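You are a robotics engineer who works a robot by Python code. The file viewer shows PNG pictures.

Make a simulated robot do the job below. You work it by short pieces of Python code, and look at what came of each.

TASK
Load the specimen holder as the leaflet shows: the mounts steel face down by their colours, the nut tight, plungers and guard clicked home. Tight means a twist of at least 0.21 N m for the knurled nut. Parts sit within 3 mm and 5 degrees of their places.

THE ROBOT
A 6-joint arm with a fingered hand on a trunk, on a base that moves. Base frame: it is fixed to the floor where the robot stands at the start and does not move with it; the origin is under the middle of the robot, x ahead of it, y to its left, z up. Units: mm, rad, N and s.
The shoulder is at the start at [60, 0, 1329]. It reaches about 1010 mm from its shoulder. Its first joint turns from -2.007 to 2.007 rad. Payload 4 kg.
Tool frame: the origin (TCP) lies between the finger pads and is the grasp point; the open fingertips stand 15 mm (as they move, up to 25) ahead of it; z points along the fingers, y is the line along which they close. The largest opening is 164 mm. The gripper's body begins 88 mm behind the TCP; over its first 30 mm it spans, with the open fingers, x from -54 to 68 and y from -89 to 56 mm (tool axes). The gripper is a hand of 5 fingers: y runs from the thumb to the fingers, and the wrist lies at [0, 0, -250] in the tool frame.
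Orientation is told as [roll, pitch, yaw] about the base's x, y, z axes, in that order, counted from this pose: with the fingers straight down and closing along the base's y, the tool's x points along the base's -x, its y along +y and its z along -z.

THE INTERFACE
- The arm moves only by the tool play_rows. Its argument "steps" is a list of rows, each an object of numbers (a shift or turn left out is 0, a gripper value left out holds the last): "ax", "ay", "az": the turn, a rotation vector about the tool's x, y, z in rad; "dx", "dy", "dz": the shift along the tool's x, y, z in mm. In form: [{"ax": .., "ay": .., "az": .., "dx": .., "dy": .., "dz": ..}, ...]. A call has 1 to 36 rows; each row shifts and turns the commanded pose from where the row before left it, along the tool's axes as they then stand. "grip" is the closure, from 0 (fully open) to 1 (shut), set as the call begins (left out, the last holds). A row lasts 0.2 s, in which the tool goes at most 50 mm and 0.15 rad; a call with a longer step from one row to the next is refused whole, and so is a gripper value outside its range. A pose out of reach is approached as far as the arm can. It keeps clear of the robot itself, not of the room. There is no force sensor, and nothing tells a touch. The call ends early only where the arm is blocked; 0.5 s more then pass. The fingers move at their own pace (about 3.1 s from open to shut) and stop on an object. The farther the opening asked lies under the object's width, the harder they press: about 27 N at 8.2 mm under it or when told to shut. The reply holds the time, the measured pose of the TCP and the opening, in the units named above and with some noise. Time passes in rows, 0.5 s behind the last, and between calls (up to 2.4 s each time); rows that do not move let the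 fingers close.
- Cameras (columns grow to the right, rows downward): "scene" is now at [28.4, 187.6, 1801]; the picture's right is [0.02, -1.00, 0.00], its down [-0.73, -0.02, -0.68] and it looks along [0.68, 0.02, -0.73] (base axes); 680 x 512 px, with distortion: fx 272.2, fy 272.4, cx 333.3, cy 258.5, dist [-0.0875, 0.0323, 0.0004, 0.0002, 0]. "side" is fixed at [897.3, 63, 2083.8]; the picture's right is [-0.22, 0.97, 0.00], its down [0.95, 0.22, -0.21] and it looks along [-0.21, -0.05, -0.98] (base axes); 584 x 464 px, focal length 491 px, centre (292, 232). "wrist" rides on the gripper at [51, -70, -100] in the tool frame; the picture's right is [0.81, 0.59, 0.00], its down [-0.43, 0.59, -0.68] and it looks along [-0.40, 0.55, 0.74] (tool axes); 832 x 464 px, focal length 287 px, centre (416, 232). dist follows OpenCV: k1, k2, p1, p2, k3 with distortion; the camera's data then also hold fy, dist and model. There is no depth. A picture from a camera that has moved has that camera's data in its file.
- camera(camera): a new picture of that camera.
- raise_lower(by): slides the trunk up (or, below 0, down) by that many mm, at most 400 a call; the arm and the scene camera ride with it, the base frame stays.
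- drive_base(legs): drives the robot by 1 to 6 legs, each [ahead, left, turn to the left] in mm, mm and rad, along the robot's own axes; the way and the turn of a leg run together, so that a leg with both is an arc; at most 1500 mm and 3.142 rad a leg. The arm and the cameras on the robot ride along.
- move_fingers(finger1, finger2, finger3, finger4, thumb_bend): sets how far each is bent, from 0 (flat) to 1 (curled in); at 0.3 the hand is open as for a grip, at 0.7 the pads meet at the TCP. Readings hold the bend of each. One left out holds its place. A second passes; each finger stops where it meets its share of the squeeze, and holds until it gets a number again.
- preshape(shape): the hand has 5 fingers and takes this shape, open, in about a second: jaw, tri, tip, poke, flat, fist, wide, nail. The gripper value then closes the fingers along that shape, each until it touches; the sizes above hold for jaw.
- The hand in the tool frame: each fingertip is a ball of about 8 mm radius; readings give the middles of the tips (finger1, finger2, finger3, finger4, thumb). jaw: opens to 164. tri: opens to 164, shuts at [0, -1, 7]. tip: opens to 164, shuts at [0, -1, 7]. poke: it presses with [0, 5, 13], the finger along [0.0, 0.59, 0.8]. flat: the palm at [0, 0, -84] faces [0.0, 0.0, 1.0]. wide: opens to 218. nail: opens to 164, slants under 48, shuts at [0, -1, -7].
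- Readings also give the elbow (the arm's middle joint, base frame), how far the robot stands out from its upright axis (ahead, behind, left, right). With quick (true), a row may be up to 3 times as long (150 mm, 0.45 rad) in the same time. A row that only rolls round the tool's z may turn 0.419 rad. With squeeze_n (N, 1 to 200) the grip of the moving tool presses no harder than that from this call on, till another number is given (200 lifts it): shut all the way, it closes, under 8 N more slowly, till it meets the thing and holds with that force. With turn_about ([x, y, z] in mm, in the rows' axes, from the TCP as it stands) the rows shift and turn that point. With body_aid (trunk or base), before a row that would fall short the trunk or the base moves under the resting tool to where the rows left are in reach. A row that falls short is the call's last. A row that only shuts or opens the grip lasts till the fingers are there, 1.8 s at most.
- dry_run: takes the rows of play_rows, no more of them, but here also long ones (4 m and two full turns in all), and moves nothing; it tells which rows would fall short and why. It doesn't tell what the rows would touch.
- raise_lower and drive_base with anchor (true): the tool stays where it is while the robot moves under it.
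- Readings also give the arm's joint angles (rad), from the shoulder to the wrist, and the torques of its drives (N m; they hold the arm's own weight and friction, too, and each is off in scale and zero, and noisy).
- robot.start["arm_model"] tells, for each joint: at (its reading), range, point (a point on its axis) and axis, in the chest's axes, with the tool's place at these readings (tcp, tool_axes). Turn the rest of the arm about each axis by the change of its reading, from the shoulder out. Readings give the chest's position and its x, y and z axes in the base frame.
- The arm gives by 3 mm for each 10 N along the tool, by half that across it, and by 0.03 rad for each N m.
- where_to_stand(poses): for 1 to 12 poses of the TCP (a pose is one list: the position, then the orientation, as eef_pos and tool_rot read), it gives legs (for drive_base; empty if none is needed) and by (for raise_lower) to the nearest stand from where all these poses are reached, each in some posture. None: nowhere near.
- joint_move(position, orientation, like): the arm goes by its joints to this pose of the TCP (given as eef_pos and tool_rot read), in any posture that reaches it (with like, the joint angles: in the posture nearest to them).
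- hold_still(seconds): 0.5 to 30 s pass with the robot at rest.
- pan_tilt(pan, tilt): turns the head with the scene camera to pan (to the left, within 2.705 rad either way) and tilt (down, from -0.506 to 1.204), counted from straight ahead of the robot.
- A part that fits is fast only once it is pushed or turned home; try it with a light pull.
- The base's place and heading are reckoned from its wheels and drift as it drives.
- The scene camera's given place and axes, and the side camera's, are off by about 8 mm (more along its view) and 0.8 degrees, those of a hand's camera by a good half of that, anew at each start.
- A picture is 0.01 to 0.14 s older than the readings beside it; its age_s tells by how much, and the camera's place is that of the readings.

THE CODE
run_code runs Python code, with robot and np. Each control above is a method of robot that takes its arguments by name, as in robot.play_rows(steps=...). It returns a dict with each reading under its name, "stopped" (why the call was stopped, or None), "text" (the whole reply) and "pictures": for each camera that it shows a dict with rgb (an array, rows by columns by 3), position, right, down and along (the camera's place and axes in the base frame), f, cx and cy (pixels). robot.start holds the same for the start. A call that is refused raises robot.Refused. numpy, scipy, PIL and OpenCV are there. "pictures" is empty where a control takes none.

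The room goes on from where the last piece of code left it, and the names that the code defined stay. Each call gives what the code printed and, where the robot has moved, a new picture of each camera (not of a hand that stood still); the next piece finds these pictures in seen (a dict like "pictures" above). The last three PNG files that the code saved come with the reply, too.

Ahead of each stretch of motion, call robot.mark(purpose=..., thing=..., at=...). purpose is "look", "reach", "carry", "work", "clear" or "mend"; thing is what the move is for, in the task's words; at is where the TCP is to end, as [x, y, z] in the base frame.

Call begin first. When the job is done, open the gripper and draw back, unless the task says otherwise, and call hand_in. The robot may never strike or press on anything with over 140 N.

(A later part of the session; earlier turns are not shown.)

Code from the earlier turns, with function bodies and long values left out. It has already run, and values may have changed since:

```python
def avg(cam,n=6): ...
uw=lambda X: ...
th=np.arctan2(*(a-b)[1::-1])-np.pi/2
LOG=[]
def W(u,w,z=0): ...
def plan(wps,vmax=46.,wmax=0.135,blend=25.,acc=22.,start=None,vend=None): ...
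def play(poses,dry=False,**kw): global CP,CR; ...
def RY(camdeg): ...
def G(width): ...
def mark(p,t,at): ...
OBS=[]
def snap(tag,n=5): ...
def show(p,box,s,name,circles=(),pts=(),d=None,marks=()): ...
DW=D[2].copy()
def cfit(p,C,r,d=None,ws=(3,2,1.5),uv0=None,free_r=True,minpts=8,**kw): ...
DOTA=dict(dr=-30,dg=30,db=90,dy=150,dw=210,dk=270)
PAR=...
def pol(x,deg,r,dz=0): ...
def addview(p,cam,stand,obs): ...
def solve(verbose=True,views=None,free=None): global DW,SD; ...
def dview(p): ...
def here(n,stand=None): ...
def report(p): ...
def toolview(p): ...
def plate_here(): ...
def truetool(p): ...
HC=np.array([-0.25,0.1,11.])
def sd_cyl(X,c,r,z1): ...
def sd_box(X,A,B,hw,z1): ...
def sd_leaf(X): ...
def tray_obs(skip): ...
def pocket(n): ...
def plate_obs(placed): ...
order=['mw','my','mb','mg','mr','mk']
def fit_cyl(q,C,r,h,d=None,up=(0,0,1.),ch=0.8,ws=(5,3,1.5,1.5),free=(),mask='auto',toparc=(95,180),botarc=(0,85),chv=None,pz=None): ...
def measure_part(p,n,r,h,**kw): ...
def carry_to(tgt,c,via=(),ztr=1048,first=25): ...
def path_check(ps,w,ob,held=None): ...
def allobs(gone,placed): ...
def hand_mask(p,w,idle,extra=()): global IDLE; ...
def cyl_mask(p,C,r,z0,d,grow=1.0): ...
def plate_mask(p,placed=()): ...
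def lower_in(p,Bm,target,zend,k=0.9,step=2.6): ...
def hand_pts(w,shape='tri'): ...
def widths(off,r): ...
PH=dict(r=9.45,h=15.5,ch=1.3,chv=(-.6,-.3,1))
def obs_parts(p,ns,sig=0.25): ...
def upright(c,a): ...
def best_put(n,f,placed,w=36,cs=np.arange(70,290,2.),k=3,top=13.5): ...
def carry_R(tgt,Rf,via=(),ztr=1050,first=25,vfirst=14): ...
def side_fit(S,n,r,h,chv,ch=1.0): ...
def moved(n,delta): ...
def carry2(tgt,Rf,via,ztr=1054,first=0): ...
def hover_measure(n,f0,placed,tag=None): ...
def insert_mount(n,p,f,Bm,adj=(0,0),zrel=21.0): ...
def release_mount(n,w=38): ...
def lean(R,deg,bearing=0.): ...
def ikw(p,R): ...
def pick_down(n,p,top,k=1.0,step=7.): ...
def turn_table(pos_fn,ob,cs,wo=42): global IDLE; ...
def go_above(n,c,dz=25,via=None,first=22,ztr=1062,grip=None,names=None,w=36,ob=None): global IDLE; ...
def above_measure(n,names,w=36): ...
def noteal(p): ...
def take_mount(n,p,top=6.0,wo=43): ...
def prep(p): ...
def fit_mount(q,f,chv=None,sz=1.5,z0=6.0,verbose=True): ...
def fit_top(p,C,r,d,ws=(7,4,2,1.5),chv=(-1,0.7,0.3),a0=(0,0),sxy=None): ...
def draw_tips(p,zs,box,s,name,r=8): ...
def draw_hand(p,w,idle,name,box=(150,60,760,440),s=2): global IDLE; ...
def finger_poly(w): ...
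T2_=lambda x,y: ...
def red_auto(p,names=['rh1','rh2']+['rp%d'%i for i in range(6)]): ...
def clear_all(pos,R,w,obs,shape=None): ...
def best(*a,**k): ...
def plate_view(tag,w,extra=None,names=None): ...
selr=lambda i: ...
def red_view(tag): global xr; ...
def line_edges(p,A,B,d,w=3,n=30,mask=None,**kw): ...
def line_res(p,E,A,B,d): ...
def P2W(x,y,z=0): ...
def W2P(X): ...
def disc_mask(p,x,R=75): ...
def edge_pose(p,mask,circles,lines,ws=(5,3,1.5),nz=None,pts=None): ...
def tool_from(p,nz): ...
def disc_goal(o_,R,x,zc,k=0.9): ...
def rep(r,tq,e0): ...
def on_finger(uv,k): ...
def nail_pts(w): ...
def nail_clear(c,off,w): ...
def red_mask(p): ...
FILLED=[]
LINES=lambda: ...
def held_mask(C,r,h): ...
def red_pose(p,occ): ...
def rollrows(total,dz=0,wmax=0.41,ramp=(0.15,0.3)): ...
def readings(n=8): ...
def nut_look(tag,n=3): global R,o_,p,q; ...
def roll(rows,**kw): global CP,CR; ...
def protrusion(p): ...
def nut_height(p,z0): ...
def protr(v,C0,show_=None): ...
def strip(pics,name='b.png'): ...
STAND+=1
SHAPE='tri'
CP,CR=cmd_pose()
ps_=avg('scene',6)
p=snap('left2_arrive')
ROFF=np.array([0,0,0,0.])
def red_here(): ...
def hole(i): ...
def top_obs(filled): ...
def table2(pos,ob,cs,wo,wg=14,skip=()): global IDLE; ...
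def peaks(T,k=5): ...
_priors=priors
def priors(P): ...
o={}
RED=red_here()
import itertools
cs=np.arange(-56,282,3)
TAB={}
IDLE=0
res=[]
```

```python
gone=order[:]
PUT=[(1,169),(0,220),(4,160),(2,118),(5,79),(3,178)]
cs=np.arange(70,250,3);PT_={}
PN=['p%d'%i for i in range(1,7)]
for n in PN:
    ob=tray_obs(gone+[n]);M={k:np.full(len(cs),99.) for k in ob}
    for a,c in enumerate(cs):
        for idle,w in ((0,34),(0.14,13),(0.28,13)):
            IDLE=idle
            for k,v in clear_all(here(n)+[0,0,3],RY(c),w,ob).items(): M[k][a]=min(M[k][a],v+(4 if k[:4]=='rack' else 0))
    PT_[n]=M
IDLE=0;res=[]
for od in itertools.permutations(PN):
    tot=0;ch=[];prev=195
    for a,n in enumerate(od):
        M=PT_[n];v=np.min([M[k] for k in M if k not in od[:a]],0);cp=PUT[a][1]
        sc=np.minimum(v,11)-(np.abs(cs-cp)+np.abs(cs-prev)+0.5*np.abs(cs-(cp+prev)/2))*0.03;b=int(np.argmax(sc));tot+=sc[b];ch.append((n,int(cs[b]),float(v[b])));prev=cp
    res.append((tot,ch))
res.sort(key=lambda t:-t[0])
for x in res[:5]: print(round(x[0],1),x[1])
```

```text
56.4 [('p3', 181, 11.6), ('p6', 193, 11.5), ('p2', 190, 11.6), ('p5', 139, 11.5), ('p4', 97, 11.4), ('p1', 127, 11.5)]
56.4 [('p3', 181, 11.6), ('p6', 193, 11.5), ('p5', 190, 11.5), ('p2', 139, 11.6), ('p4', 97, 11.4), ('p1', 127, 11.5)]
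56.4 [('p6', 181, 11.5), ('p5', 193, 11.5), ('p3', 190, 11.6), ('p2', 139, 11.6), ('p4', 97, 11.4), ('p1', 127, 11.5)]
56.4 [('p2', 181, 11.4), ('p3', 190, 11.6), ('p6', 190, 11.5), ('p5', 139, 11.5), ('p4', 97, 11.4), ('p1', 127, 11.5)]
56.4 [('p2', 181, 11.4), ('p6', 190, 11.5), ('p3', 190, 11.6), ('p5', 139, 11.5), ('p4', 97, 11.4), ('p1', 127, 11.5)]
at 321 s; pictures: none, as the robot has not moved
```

```python
from PIL import Image
for cam,nm in (('scene','a.png'),('side','b.png'),('wrist','c.png')):
    p=avg(cam,3);im=Image.fromarray(np.clip(p['rgb'],0,255).astype(np.uint8));im=im.resize((im.width*2,im.height*2),Image.LANCZOS);im.save(nm)
print(CP,uw(CP),SHAPE,IDLE,HC)
for i in range(1,7): print(i,here('p%d'%i),uw(here('p%d'%i)))
```

```text
[ 533.37  368.76 1075.67] [ 642.44   87.95 1075.67] tri 0 [-0.25  0.1  11.  ]
1 [737.99 356.66 949.01] [819.51 -15.31 949.01]
2 [712.94 416.28 949.07] [824.11  49.2  949.07]
3 [687.58 476.04 949.06] [828.48 113.97 949.06]
4 [812.07 387.69 949.06] [899.62 -21.1  949.06]
5 [785.97 447.17 948.99] [903.21  43.75 948.99]
6 [762.64 507.06 948.97] [909.46 107.72 948.97]
at 321 s; pictures: a.png, b.png, c.png
```

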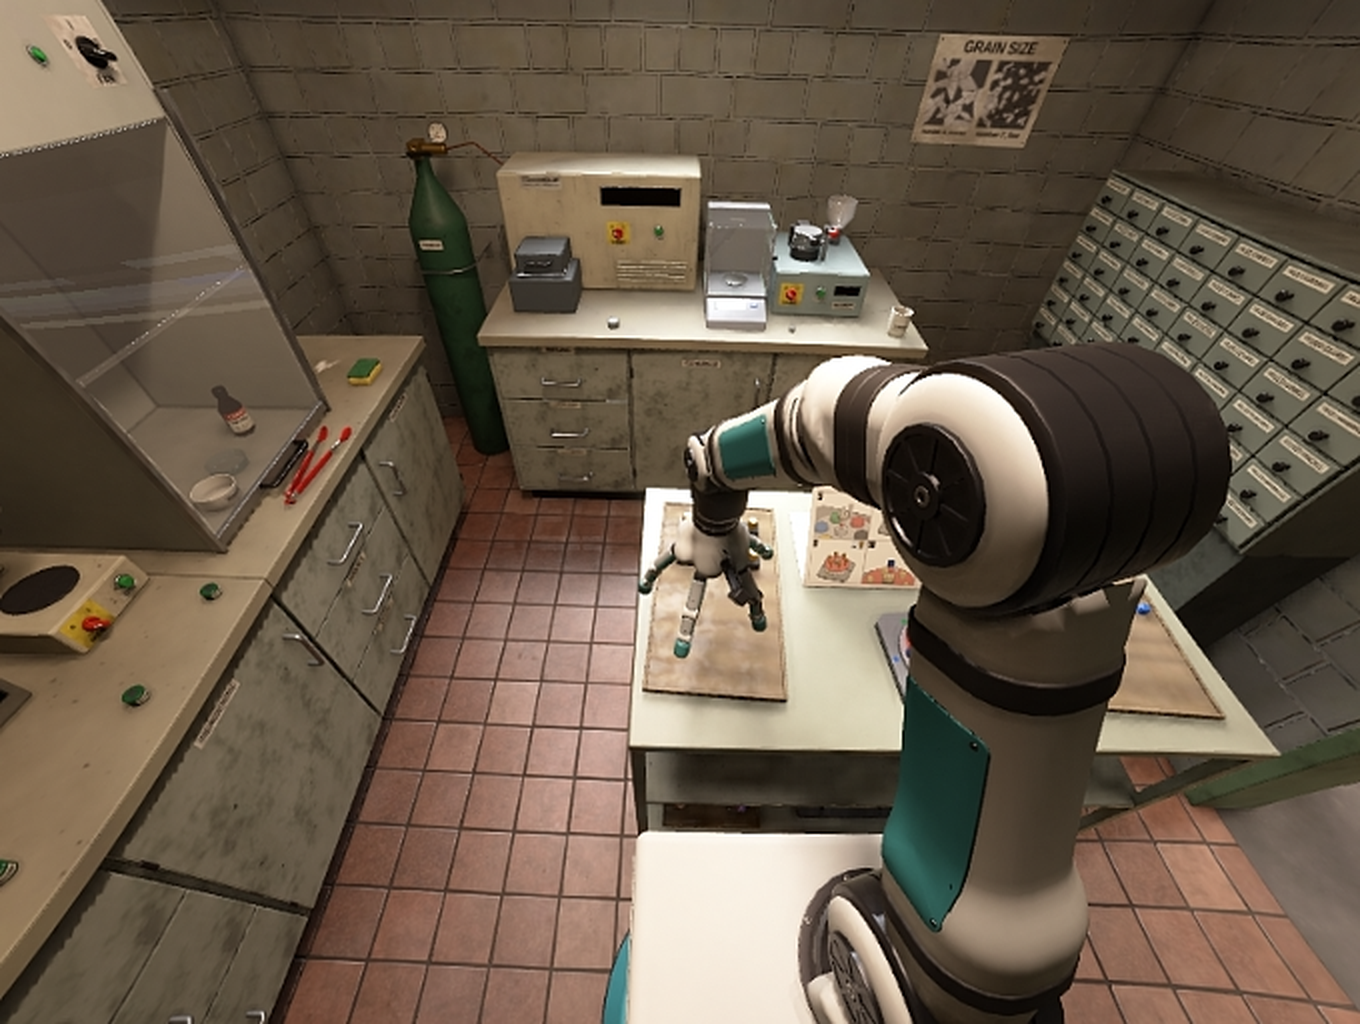

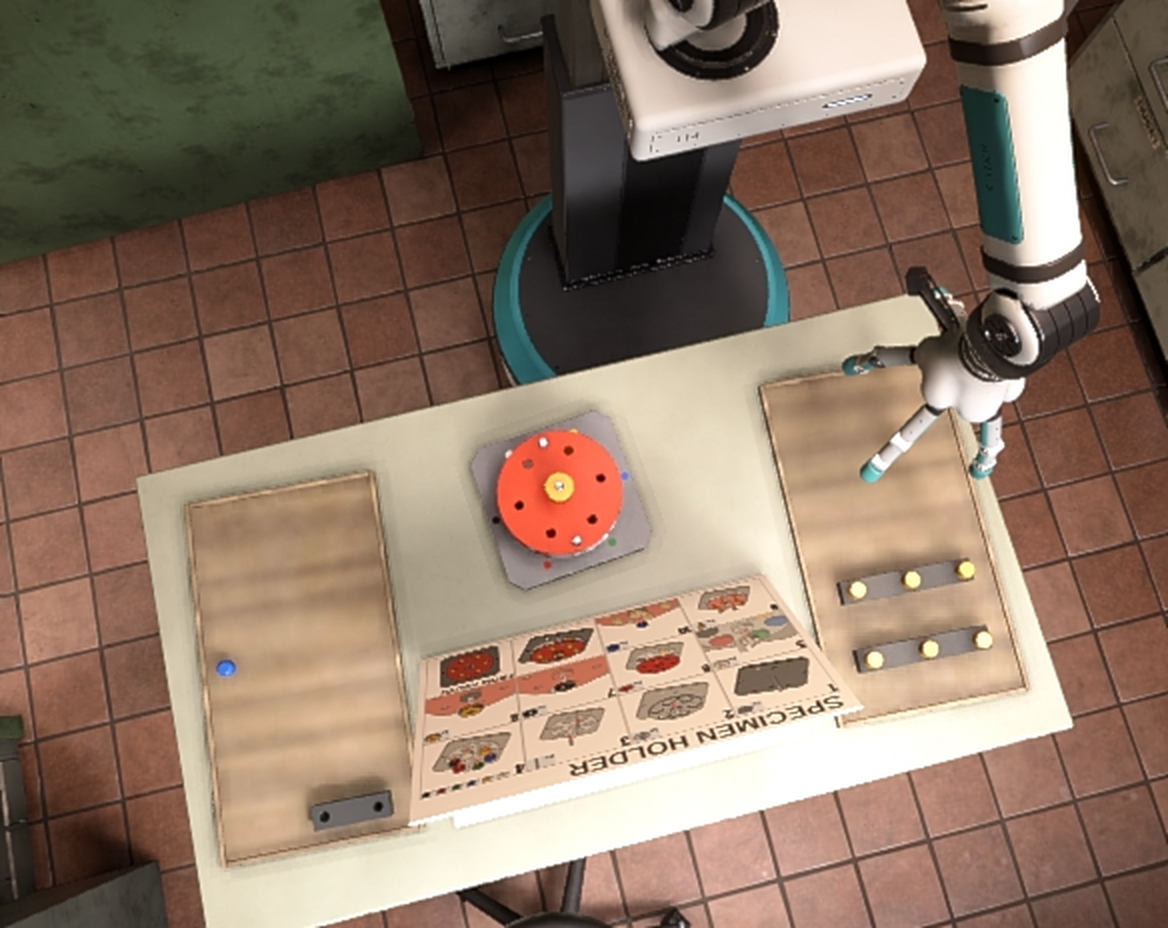

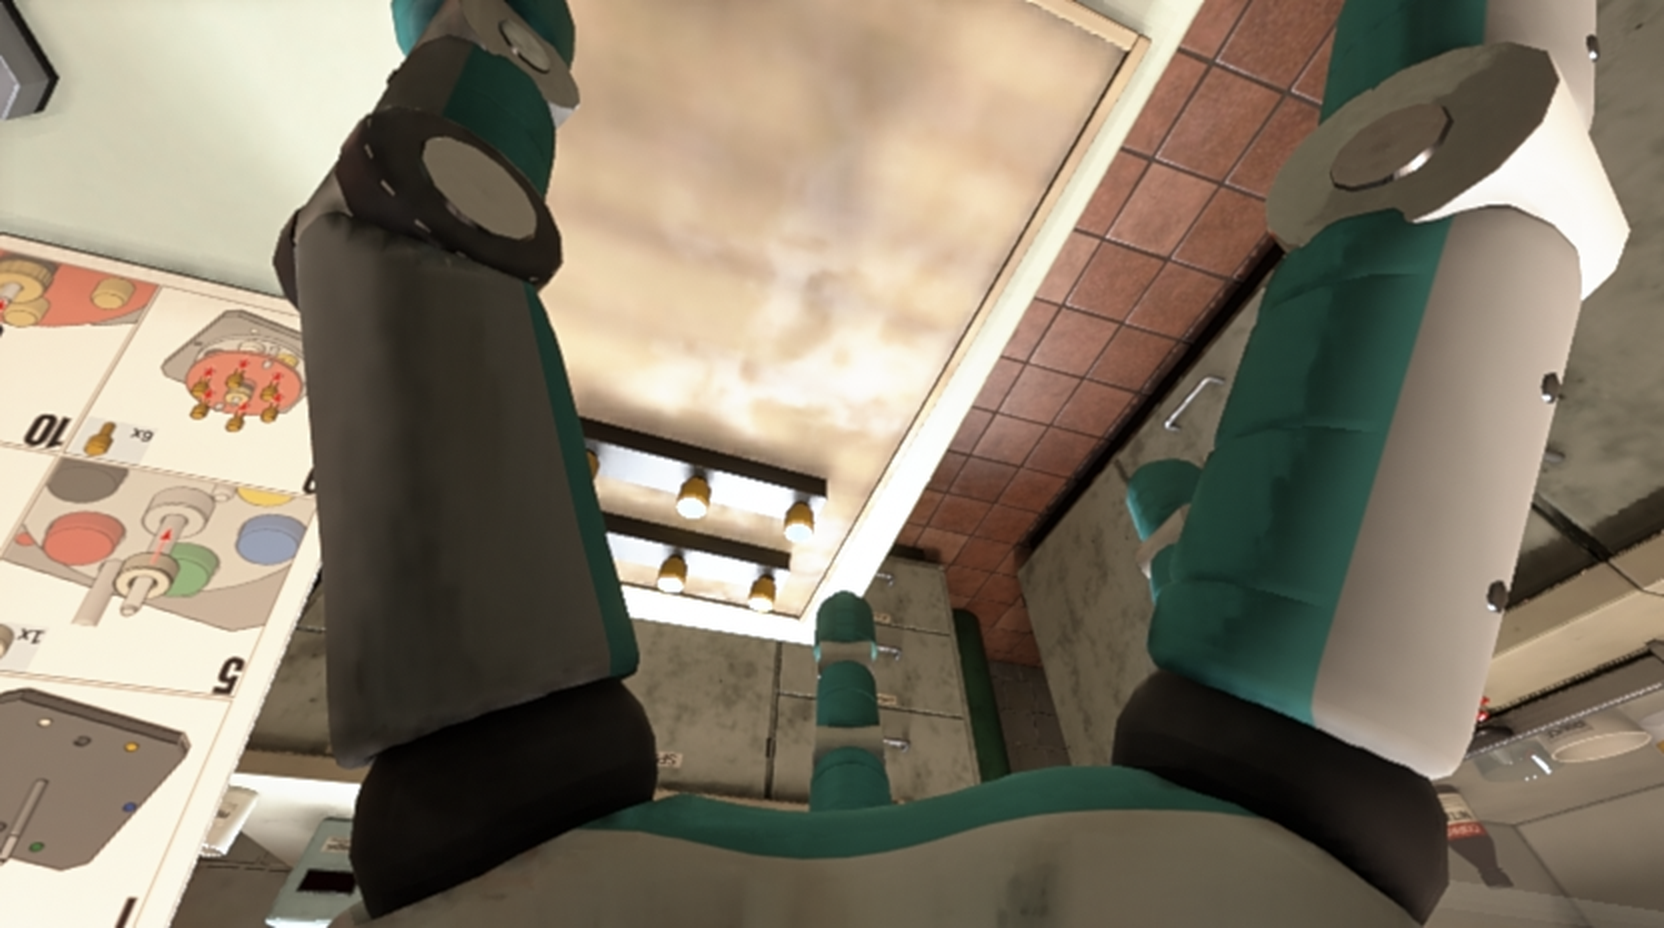

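```python
gonep=[]
def rack_obs(skip): return {**tray_obs(gone+gonep+list(skip)),**top_obs(FILLED)}
X=here('p3')
ps=plan([(np.r_[X[:2],X[2]+85],RY(181),60),(X+[0,0,27],RY(181))],vend=11,vmax=36)
IDLE=0
for w in (34,90): path_check(ps,w,rack_obs([]))
play(ps,dry=True)
print(clear_all(X+[0,0,3],RY(181),34,rack_obs(['p3'])))
```

```text
9 rows; least clearances [('p3', (15.8, 9)), ('rack1', (32.0, 9)), ('p2', (37.6, 9)), ('p6', (38.0, 9)), ('p4', (38.4, 9)), ('p1', (46.3, 9))]
9 rows; least clearances [('p6', (18.4, 9)), ('rack2', (34.4, 9)), ('p2', (35.9, 9)), ('p4', (38.4, 9)), ('p3', (38.5, 9)), ('rack1', (39.7, 9))]
9 every row is in reach

{'leaf': 90.5, 'p1': 34.0, 'p2': 31.3, 'p4': 23.4, 'p5': 38.3, 'p6': 23.9, 'rack1': 8.6, 'rack2': 31.0, 'stud': 390.1, 'nut': 377.5, 'disc': 321.1, 'hA': 432.0, 'hB': 351.4}
at 321 s; pictures: scene, wrist, side
```

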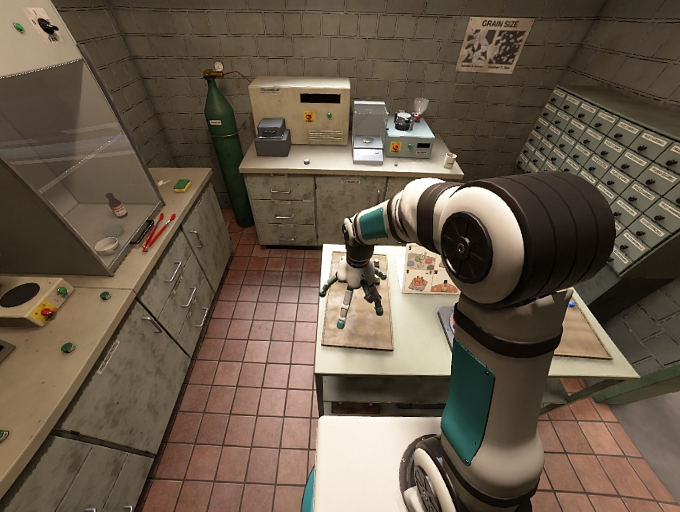

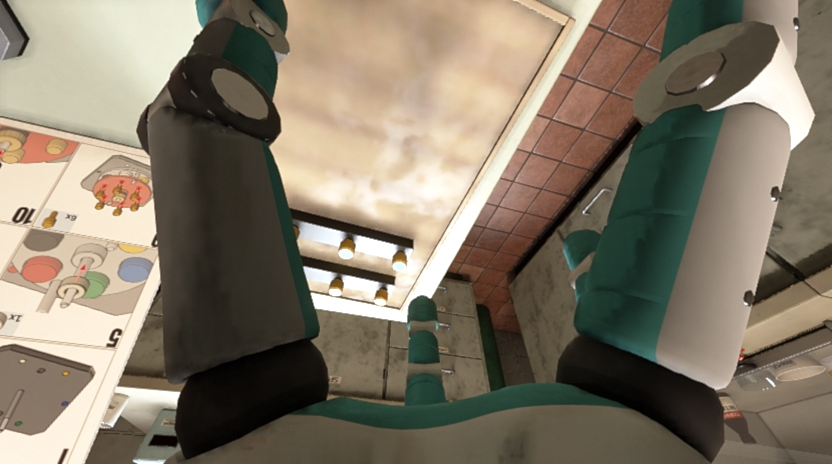

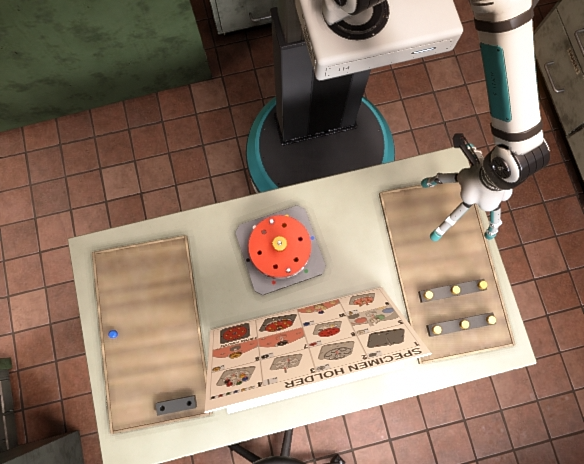

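```python
ps=plan([(np.r_[X[:2],X[2]+85],RY(181),60),(X+[0,0,25],RY(181))],vend=9,vmax=30)
print(len(ps))
mark('reach','plunger',X+[0,0,3])
r=play(ps,grip=G(34),squeeze_n=27)
print(r['grip_width'],r['joint torques'])
p=above_measure('p3',['p1','p2','p3','p4','p5','p6'],34)
```

```text
11
t 324.0 cmd [687.58 476.04 974.06] err [ 2.42 -0.54 -2.36] rot err mrad [ 0.05 -4.47  3.94] w 36.7
36.7 [1.19, -26.27, 0.7, -8.73, -0.01, 0.05, 0.03]
p3_above 124 cam in cmd [ 48.91 -68.83 -97.74] rot [ 0.2  -8.87 -2.47]
skip p2 0.0 [0, 0, 0]
skip p4 0.0 [0, 0, 0]
skip p5 0.0 [0, 0, 0]
skip p6 0.29 [0, 4, 12]
p3_above {'p1': (0.0, -0.0), 'p3': (-0.0, 0.0)} (array([-0.66,  0.19,  0.23]), array([-0.15, -0.3 ,  0.21]))
true-cmd [ 2.49  0.01 -3.05] part - true [ -3.79   0.24 -21.9 ]
at 324 s; pictures: scene, wrist, side, a.png
```

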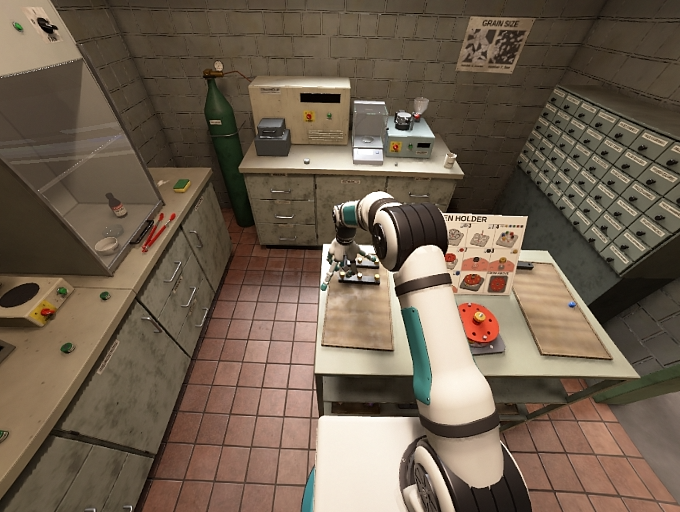

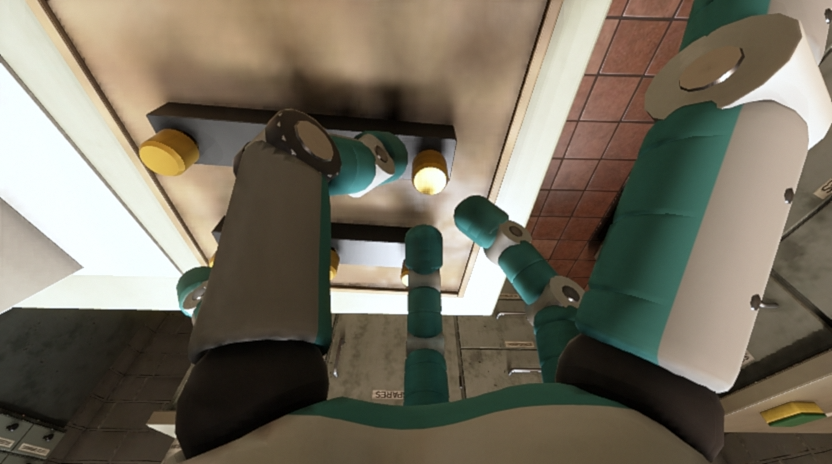

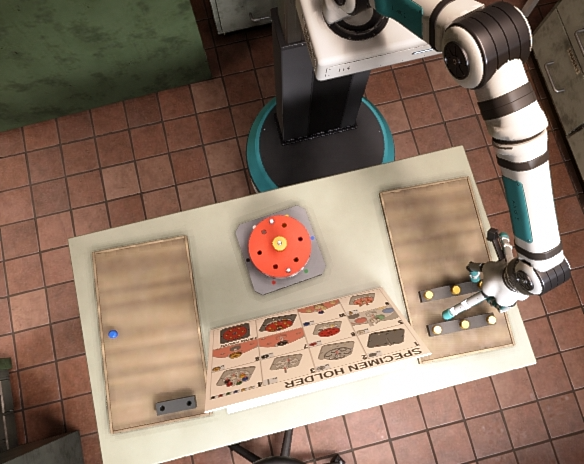

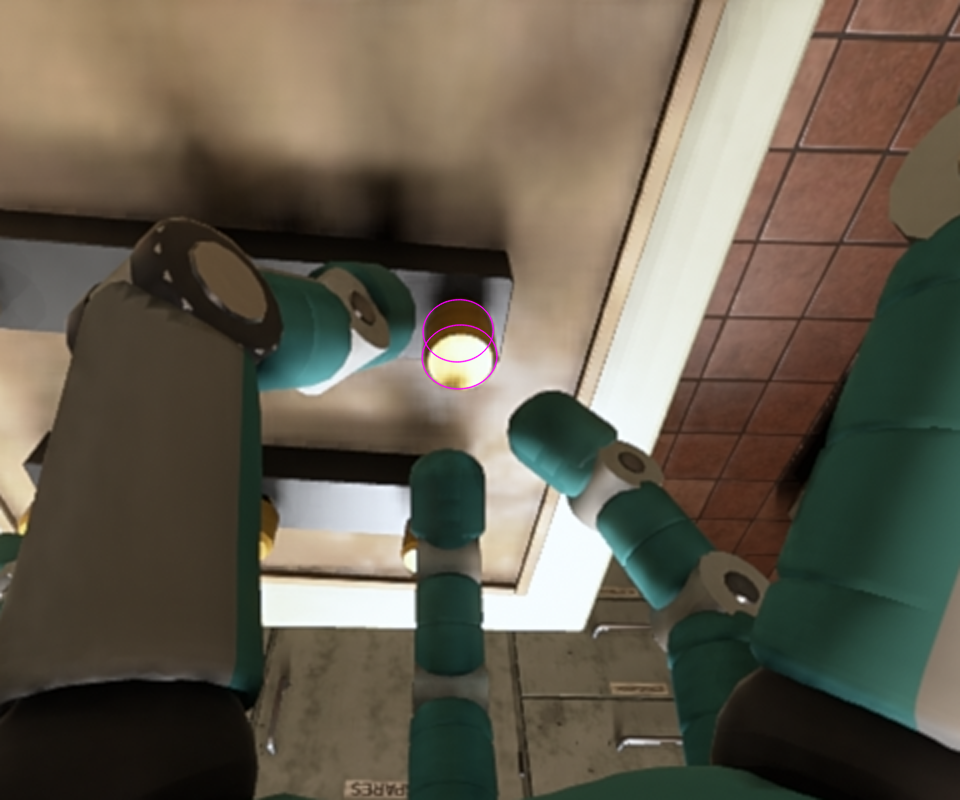

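```python
ps=pick_down('p3',p,3.5)
r=play(ps,grip=G(34))
p=snap('p3_down');p['occ']=hand_mask(p,34,0.)
q=toolview(p);f=fit_cyl(q,np.array([0,0,3.5]),up=(0,0,-1),**PH,free=('z',),pz=(3.5,1.0));print(f['C'],f['e'],f['n'])
fs=obs_parts(p,['p1','p3']);solve(False);o_,R=truetool(p);print('true-cmd',o_-CP,'part in tool',R.T@(here('p3')-o_))
show(q,(340,130,520,290),5,'a.png',f['circles'])
```

```text
t 325.2 cmd [683.79 476.27 955.65] err [ 1.41  0.83 -3.05] rot err mrad [ 0.05 -4.47  3.94] w 34.8
p3_down 125 cam in cmd [ 49.31 -69.4  -98.45] rot [-0.98 -9.02 -2.52]
[-1.28 -0.05  4.64] 0.18036425215433258 [7, 20, 24]
skip p3 0.18 [7, 21, 24]
true-cmd [ 1.4   0.65 -2.41] part in tool [-1.31 -0.31  4.14]
at 325 s; pictures: scene, wrist, side, a.png
```

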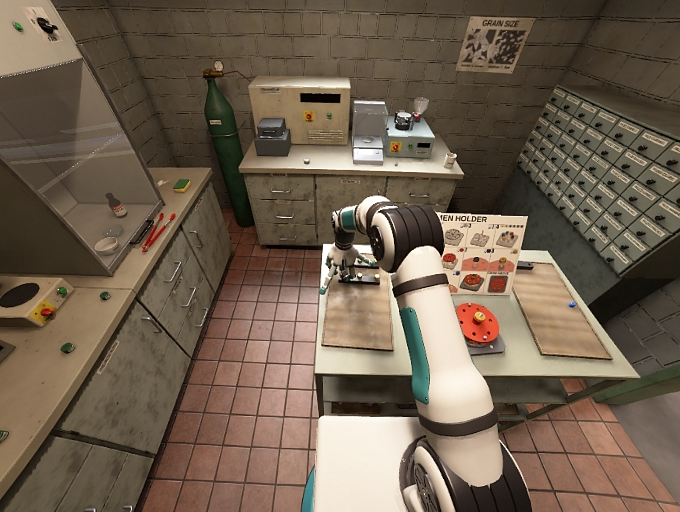

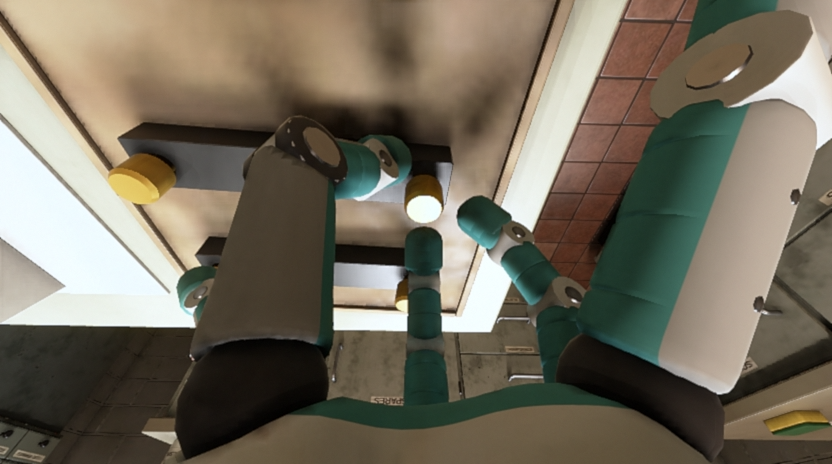

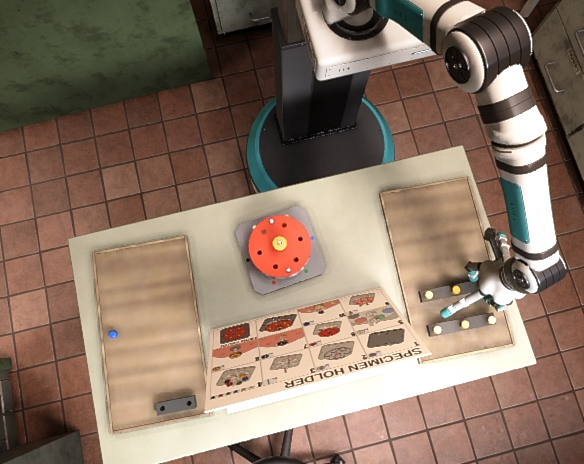

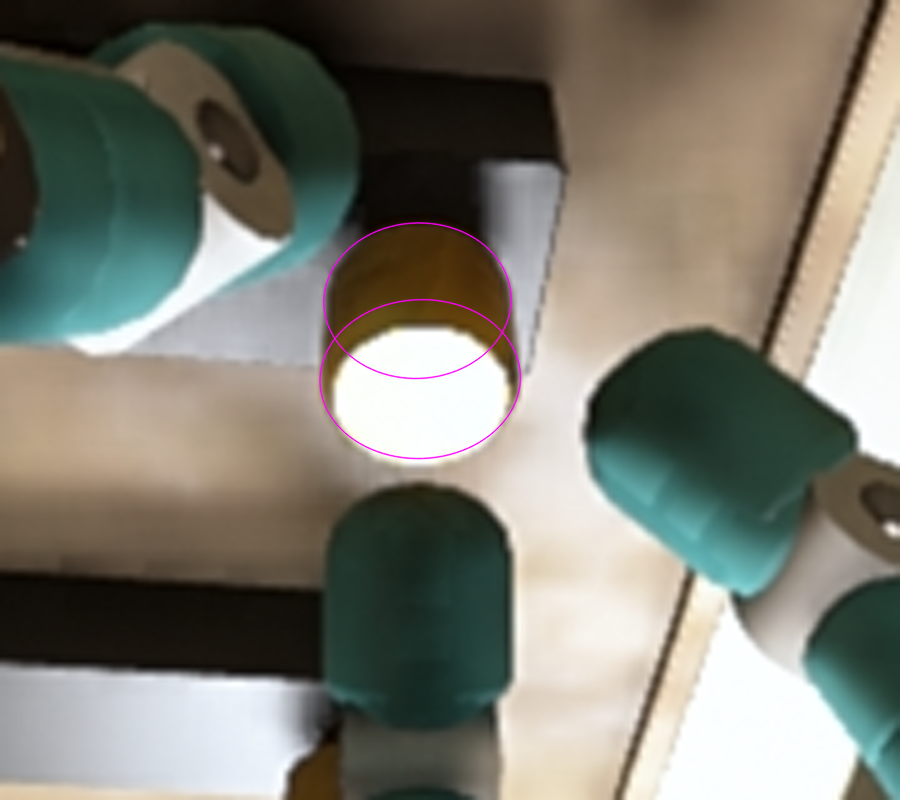

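```python
t=CP+CR@np.array([-1.1,-0.1,1.2])
r=play([(t,CR)]*4,grip=1.0,squeeze_n=27)
print(r['text'])
p=snap('p3_grip');p['occ']=hand_mask(p,19,0.5)
q=toolview(p);f=fit_cyl(q,np.array([0,0,3.5]),up=(0,0,-1),**PH,free=('z',),pz=(3.4,1.0));print(f['C'],f['e'],f['n'])
show(q,(340,130,520,290),5,'a.png',f['circles'])
```

```text
t 326.5 cmd [684.73 475.7  954.45] err [ 2.27  0.2  -1.95] rot err mrad [ 0.05 -4.47  3.94] w 14.1
time_s: 326.5
eef_pos: [687.0, 475.9, 952.5]
tool_rot: [0.002, -0.004, -0.451]
grip_width: 14.1
shape: tri
bend: [0.0, 0.66, 0.67, 0.0, 0.67]
fingertips: [[112.9, -36.2, -10.1], [9.2, 12.9, 6.5], [-8.5, 12.8, 7.2], [-110.7, -35.2, -9.4], [0.2, -15.8, 6.6]]
joint angles: [-0.25, 0.951, 0.0, 1.311, -0.005, 0.876, -0.4]
joint torques: [0.35, -25.81, 0.51, -9.18, 0.03, 0.06, 0.08]
elbow: [431.0, 255.4, 1431.8]
joints allow a turn about the tool's z of: [3.316, -2.618]
trunk travel left (down, up): [-787.0, 203.0]
robot x, y, heading: [143.0, 21.5, 0.468]
stands out: [749.0, 348.0, 315.0, 310.0]
chest position: [144.3, 25.9, 1258.4]
chest axes: [[0.8935, 0.4491, -0.0021], [-0.4491, 0.8935, -0.0015], [0.0012, 0.0023, 1.0]]
head pan, tilt: [0.023, 0.817]
p3_grip 126 cam in cmd [ 49.82 -68.9  -99.85] rot [ 0.03 -8.8  -3.73]
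[ 0.57 -0.46  3.23] 0.12797623518589205 [5, 16, 7]
at 326 s; pictures: scene, wrist, side, a.png
```

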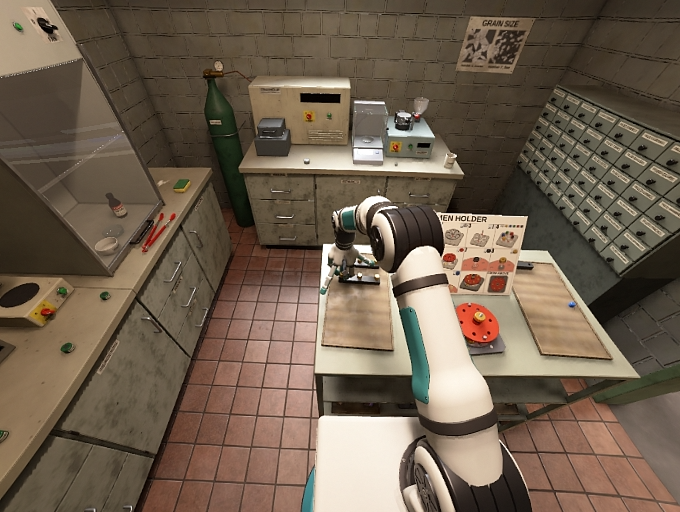

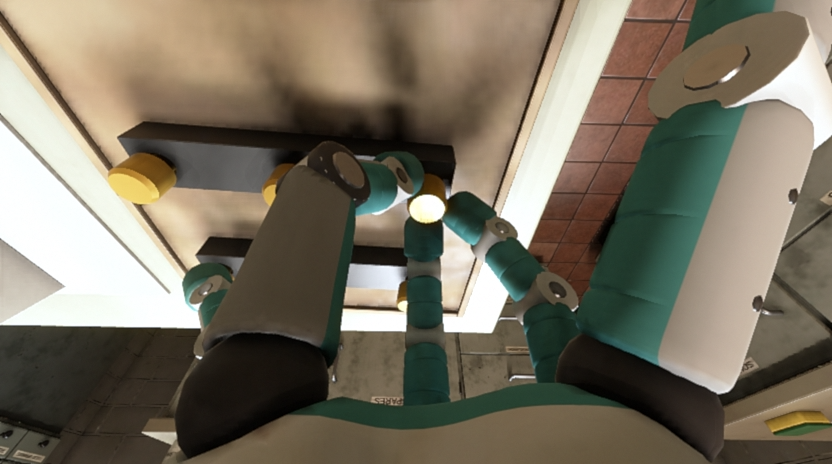

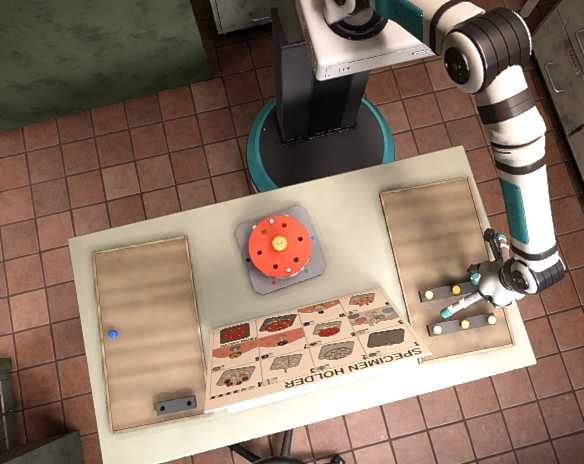

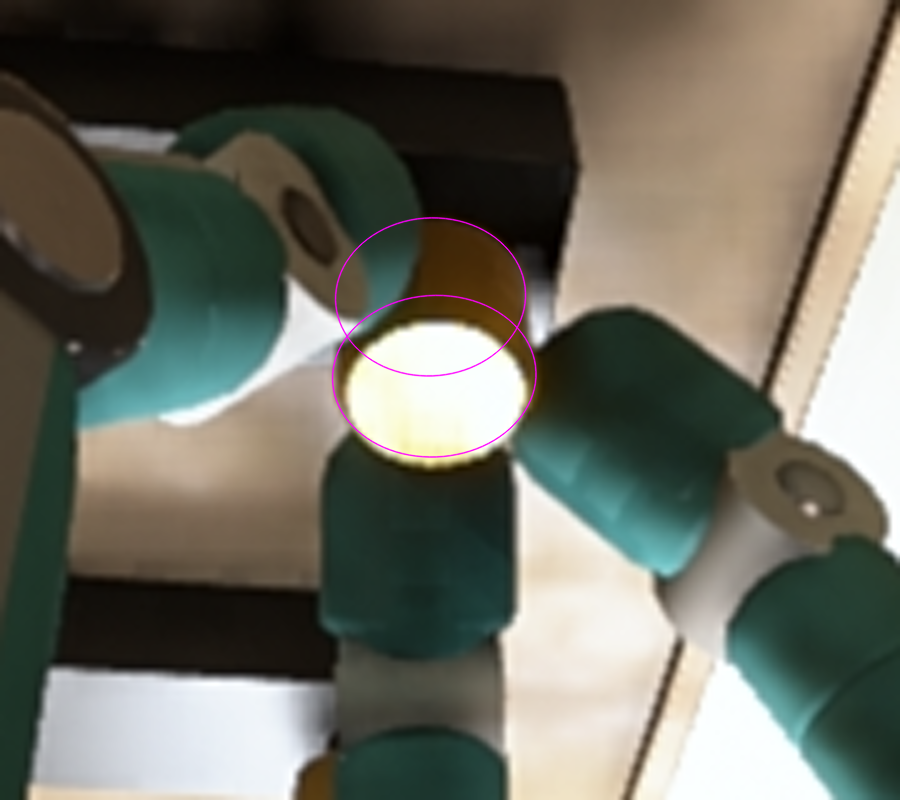

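```python
RED=red_here();print(RED,[uw(hole(i))[:2].round(0) for i in range(6)])
def carry_pl(i,c,via,hov=50.,ztr=1052,first=26):
    tgt=hole(i)+[0,0,hov]
    ps=carry2(tgt,RY(c),via,ztr=ztr,first=first);return ps
via=[(W(690,10,1050),RY(176),90)]
ps=carry_pl(1,169,via)
for IDLE in (0,1): path_check(ps,16,rack_obs(['p3']),held=(5,42))
IDLE=0
play(ps,dry=True)
print(np.array([uw(p_[0]) for p_ in ps]).round(0))
```

```text
[701.89  -3.44 963.87   0.55] [array([ 666., -292.]), array([ 620., -270.]), array([ 579., -299.]), array([ 584., -349.]), array([ 629., -370.]), array([ 670., -341.])]
18 rows; least clearances [('rack1', (-12.1, 1)), ('disc', (8.0, 18)), ('nut', (23.0, 18)), ('p4', (26.5, 1)), ('p1', (33.8, 1)), ('stud', (33.9, 17))]
18 rows; least clearances [('rack1', (-13.6, 1)), ('nut', (-12.8, 18)), ('disc', (-7.3, 18)), ('stud', (-6.5, 18)), ('p2', (10.6, 1)), ('p6', (34.5, 1))]
18 every row is in reach

[[ 826.  115.  959.]
 [ 826.  115.  969.]
 [ 826.  115.  980.]
 [ 826.  115.  995.]
 [ 810.  102. 1019.]
 [ 776.   76. 1028.]
 [ 743.   50. 1037.]
 [ 714.   18. 1044.]
 [ 690.  -18. 1049.]
 [ 674.  -58. 1052.]
 [ 663. -100. 1054.]
 [ 652. -142. 1055.]
 [ 642. -184. 1057.]
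 [ 631. -226. 1058.]
 [ 623. -261. 1057.]
 [ 620. -270. 1035.]
 [ 620. -270. 1019.]
 [ 620. -270. 1014.]]
at 326 s; pictures: scene, wrist, side
```

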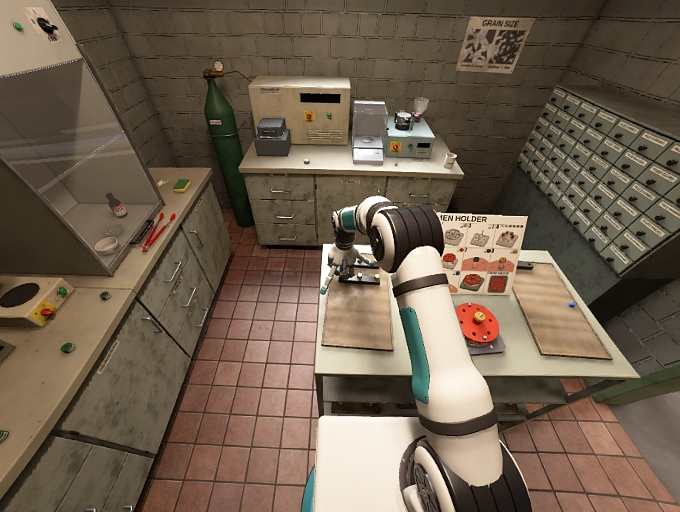

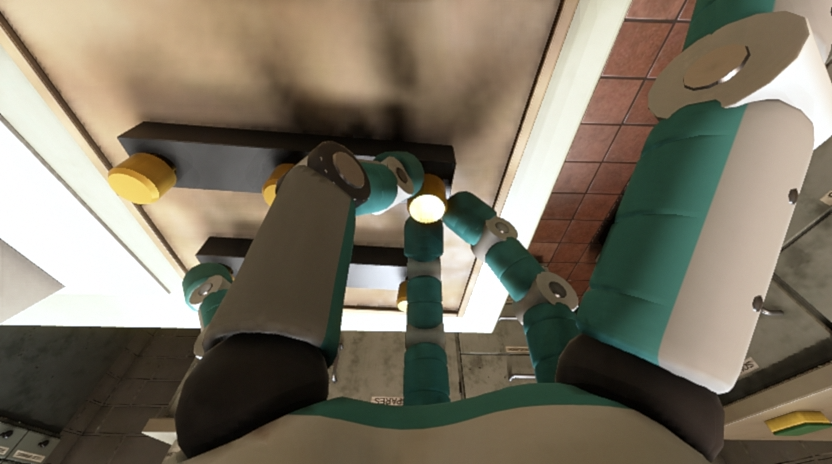

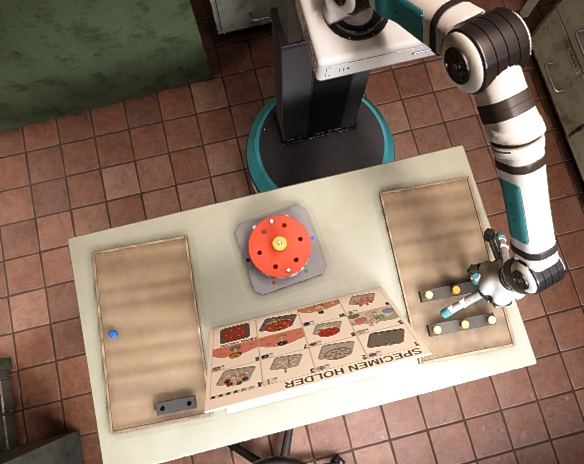

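```python
for IDLE in (0,0.1,0.2,0.3,1): print(IDLE,np.round(finger_poly(None),1).tolist())
IDLE=0
print([ (l['time_s'],l['bend']) for l in LOG[-60:] if l['shape']=='tri'][-30:])
```

```text
0 [[46.0, -92.0], [79.0, -54.0], [103.0, -29.0], [119.0, -11.0]]
0.1 [[46.0, -92.0], [76.7, -51.7], [96.7, -24.3], [109.7, -5.2]]
0.2 [[46.0, -92.0], [74.3, -49.3], [90.3, -19.7], [100.3, 0.7]]
0.3 [[46.0, -92.0], [72.0, -47.0], [84.0, -15.0], [91.0, 6.5]]
1 [[46.0, -92.0], [55.7, -30.7], [39.7, 17.7], [25.7, 47.3]]
[(321.2, [0.13, 0.31, 0.31, 0.13, 0.32]), (324.0, [0.0, 0.63, 0.63, 0.0, 0.6]), (325.2, [0.0, 0.62, 0.62, 0.0, 0.61]), (326.5, [0.0, 0.66, 0.67, 0.0, 0.67])]
at 326 s; pictures: none, as the robot has not moved
```

```python
for IDLE in (0,0.28): path_check(ps,16,{k:v for k,v in rack_obs(['p3']).items() if k!='rack1'},held=(5,42))
IDLE=0
mark('carry','plunger',hole(1)+[0,0,19])
r=play(ps);gonep.append('p3')
print(r['bend'],r['fingertips'],r['joint torques'])
p=snap('p3_hover');occ=hand_mask(p,17,r['bend'][0]);p['occ']=occ
q=toolview(p);f=fit_cyl(q,np.array([0,0,3.3]),up=(0,0,-1),**PH,free=('z',),pz=(3.3,1.0));print(f['C'],f['e'],f['n'])
o_,R=red_pose(p,occ|held_mask(f['C'],9.5,40));print('true-cmd',o_-CP,'hole in tool',R.T@(hole(1)-o_),'tilt',R[:,2])
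show(q,(360,110,500,250),7,'a.png',f['circles'])
show(p,(200,0,680,330),2,'b.png',[(hole(i),6.3) for i in range(6)]+[(RED[:3],73)],d=DW+p['nz'])
```

```text
18 rows; least clearances [('disc', (8.0, 18)), ('nut', (23.0, 18)), ('p4', (26.5, 1)), ('p1', (33.8, 1)), ('stud', (33.9, 17)), ('p6', (34.5, 1))]
18 rows; least clearances [('disc', (8.0, 18)), ('nut', (19.7, 18)), ('p2', (20.4, 1)), ('stud', (26.8, 18)), ('rack2', (30.4, 1)), ('p5', (30.5, 1))]
t 331.1 cmd [ 675.62   39.06 1013.87] err [ 1.48 -0.26 -3.07] rot err mrad [0.88 4.38 3.38] w 15.5
[0.28, 0.66, 0.68, 0.21, 0.66] [[87.8, -28.5, 5.0], [9.2, 12.3, 6.2], [-8.4, 10.0, 6.3], [-94.6, -31.8, 2.4], [0.0, -13.4, 6.4]] [1.51, -19.49, 0.3, -7.89, -0.06, 0.07, 0.05]
p3_hover 127 cam in cmd [ 48.92 -68.62 -98.43] rot [ 3.23 -0.71 -1.87]
[ 52.43 -64.09   3.3 ] 0.0 [0, 0, 0]
dots 1 holes [2, 3] edges [12, 51, 18, 0] res [[0.0, -0.1], [-0.6, 0.4], [-0.6, 1.1]]
true-cmd [ 0.42  0.49 -2.35] hole in tool [-0.18 -0.45 47.66] tilt [-0.01 -0.   -1.  ]
at 331 s; pictures: scene, wrist, side, a.png, b.png
```

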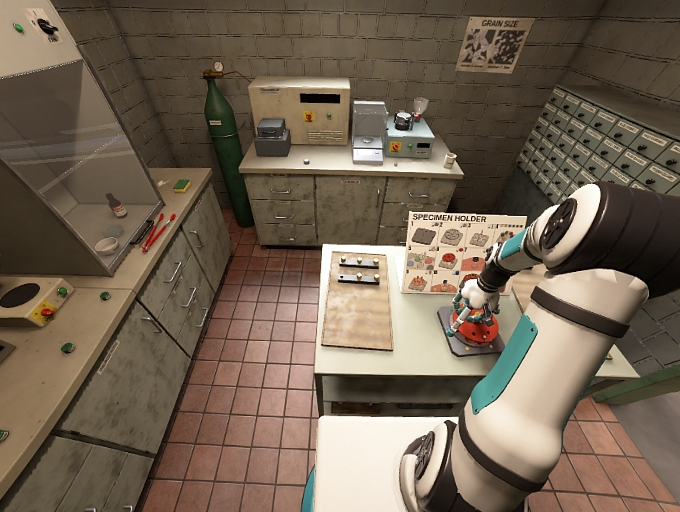

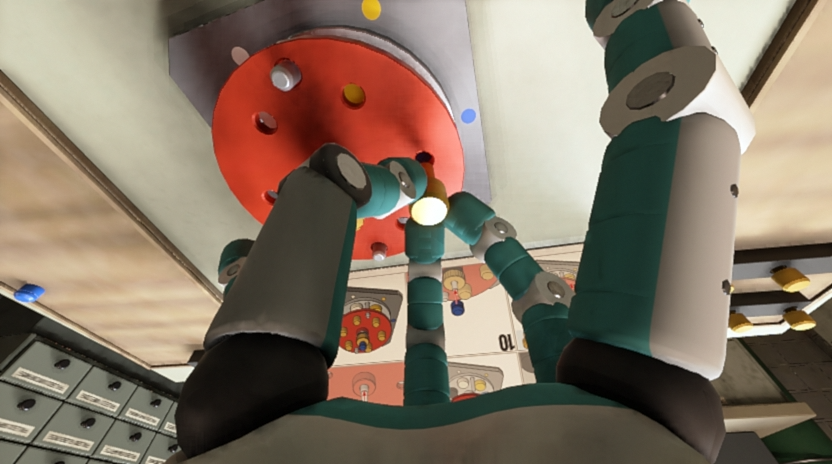

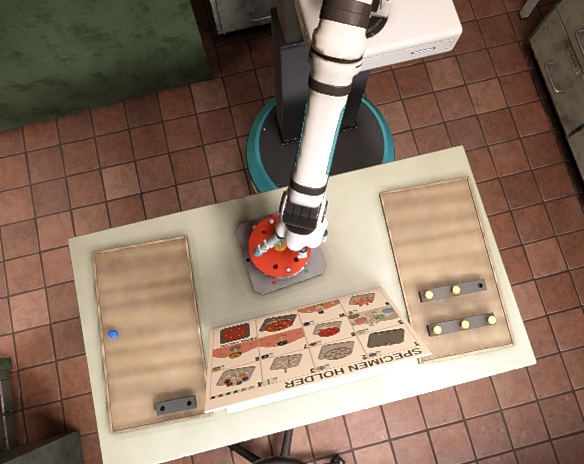

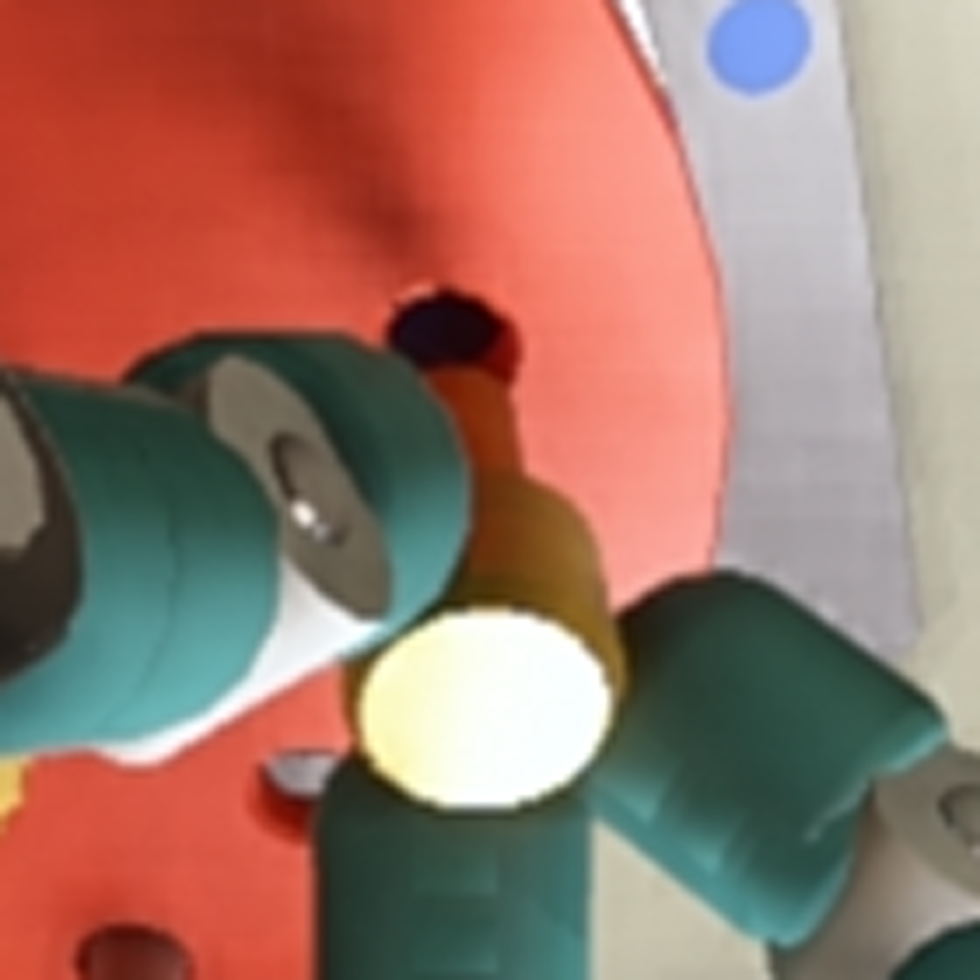

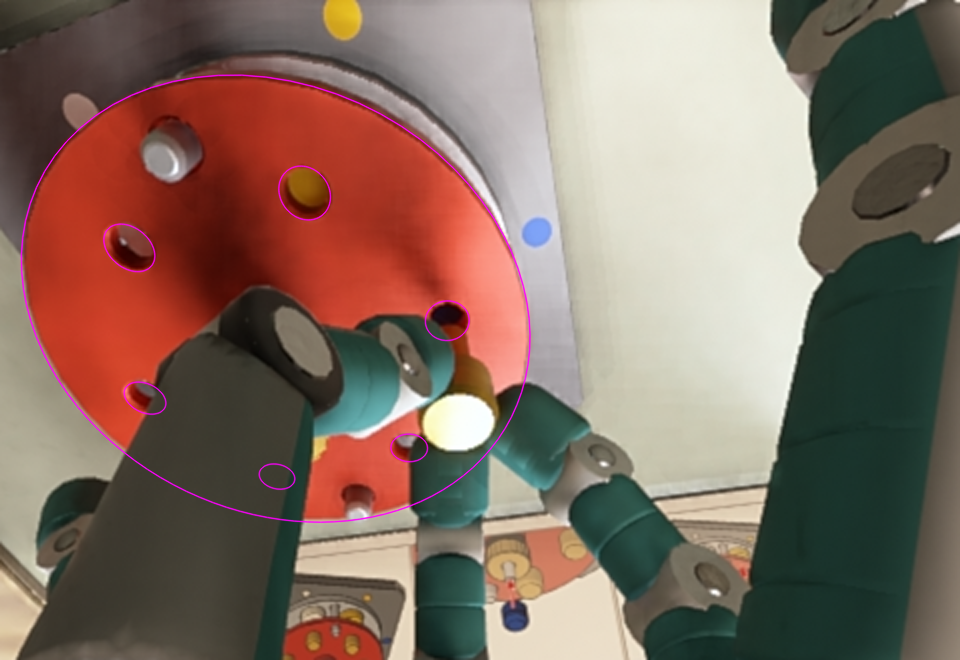

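```python
for pp in OBS[-3:]:
    q=toolview(pp);prep(q)
    g=cfit(q,np.array([0.5,0,2.3 if pp is not OBS[-3] else 3.4]),8.2,mask=None,sign=-1,ws=(4,2,1.5,1.2),free_r=True)
    print(pp['tag'],g[0],g[1],g[2],g[4])
```

```text
p3_down [-1.24 -0.09  3.4 ] 8.18504312840549 (np.float64(424.16048747272356), np.float64(209.84091136268523)) 0.12678892758688598
p3_grip [ 0.47 -0.17  2.3 ] 8.279205755546437 (np.float64(427.16136497478976), np.float64(209.49005247435872)) 0.09613469490666758
p3_hover [0.42 1.6  2.3 ] 8.311269501092982 (np.float64(429.2418399425196), np.float64(211.95842468816156)) 0.15298468545312277
at 331 s; pictures: none, as the robot has not moved
```

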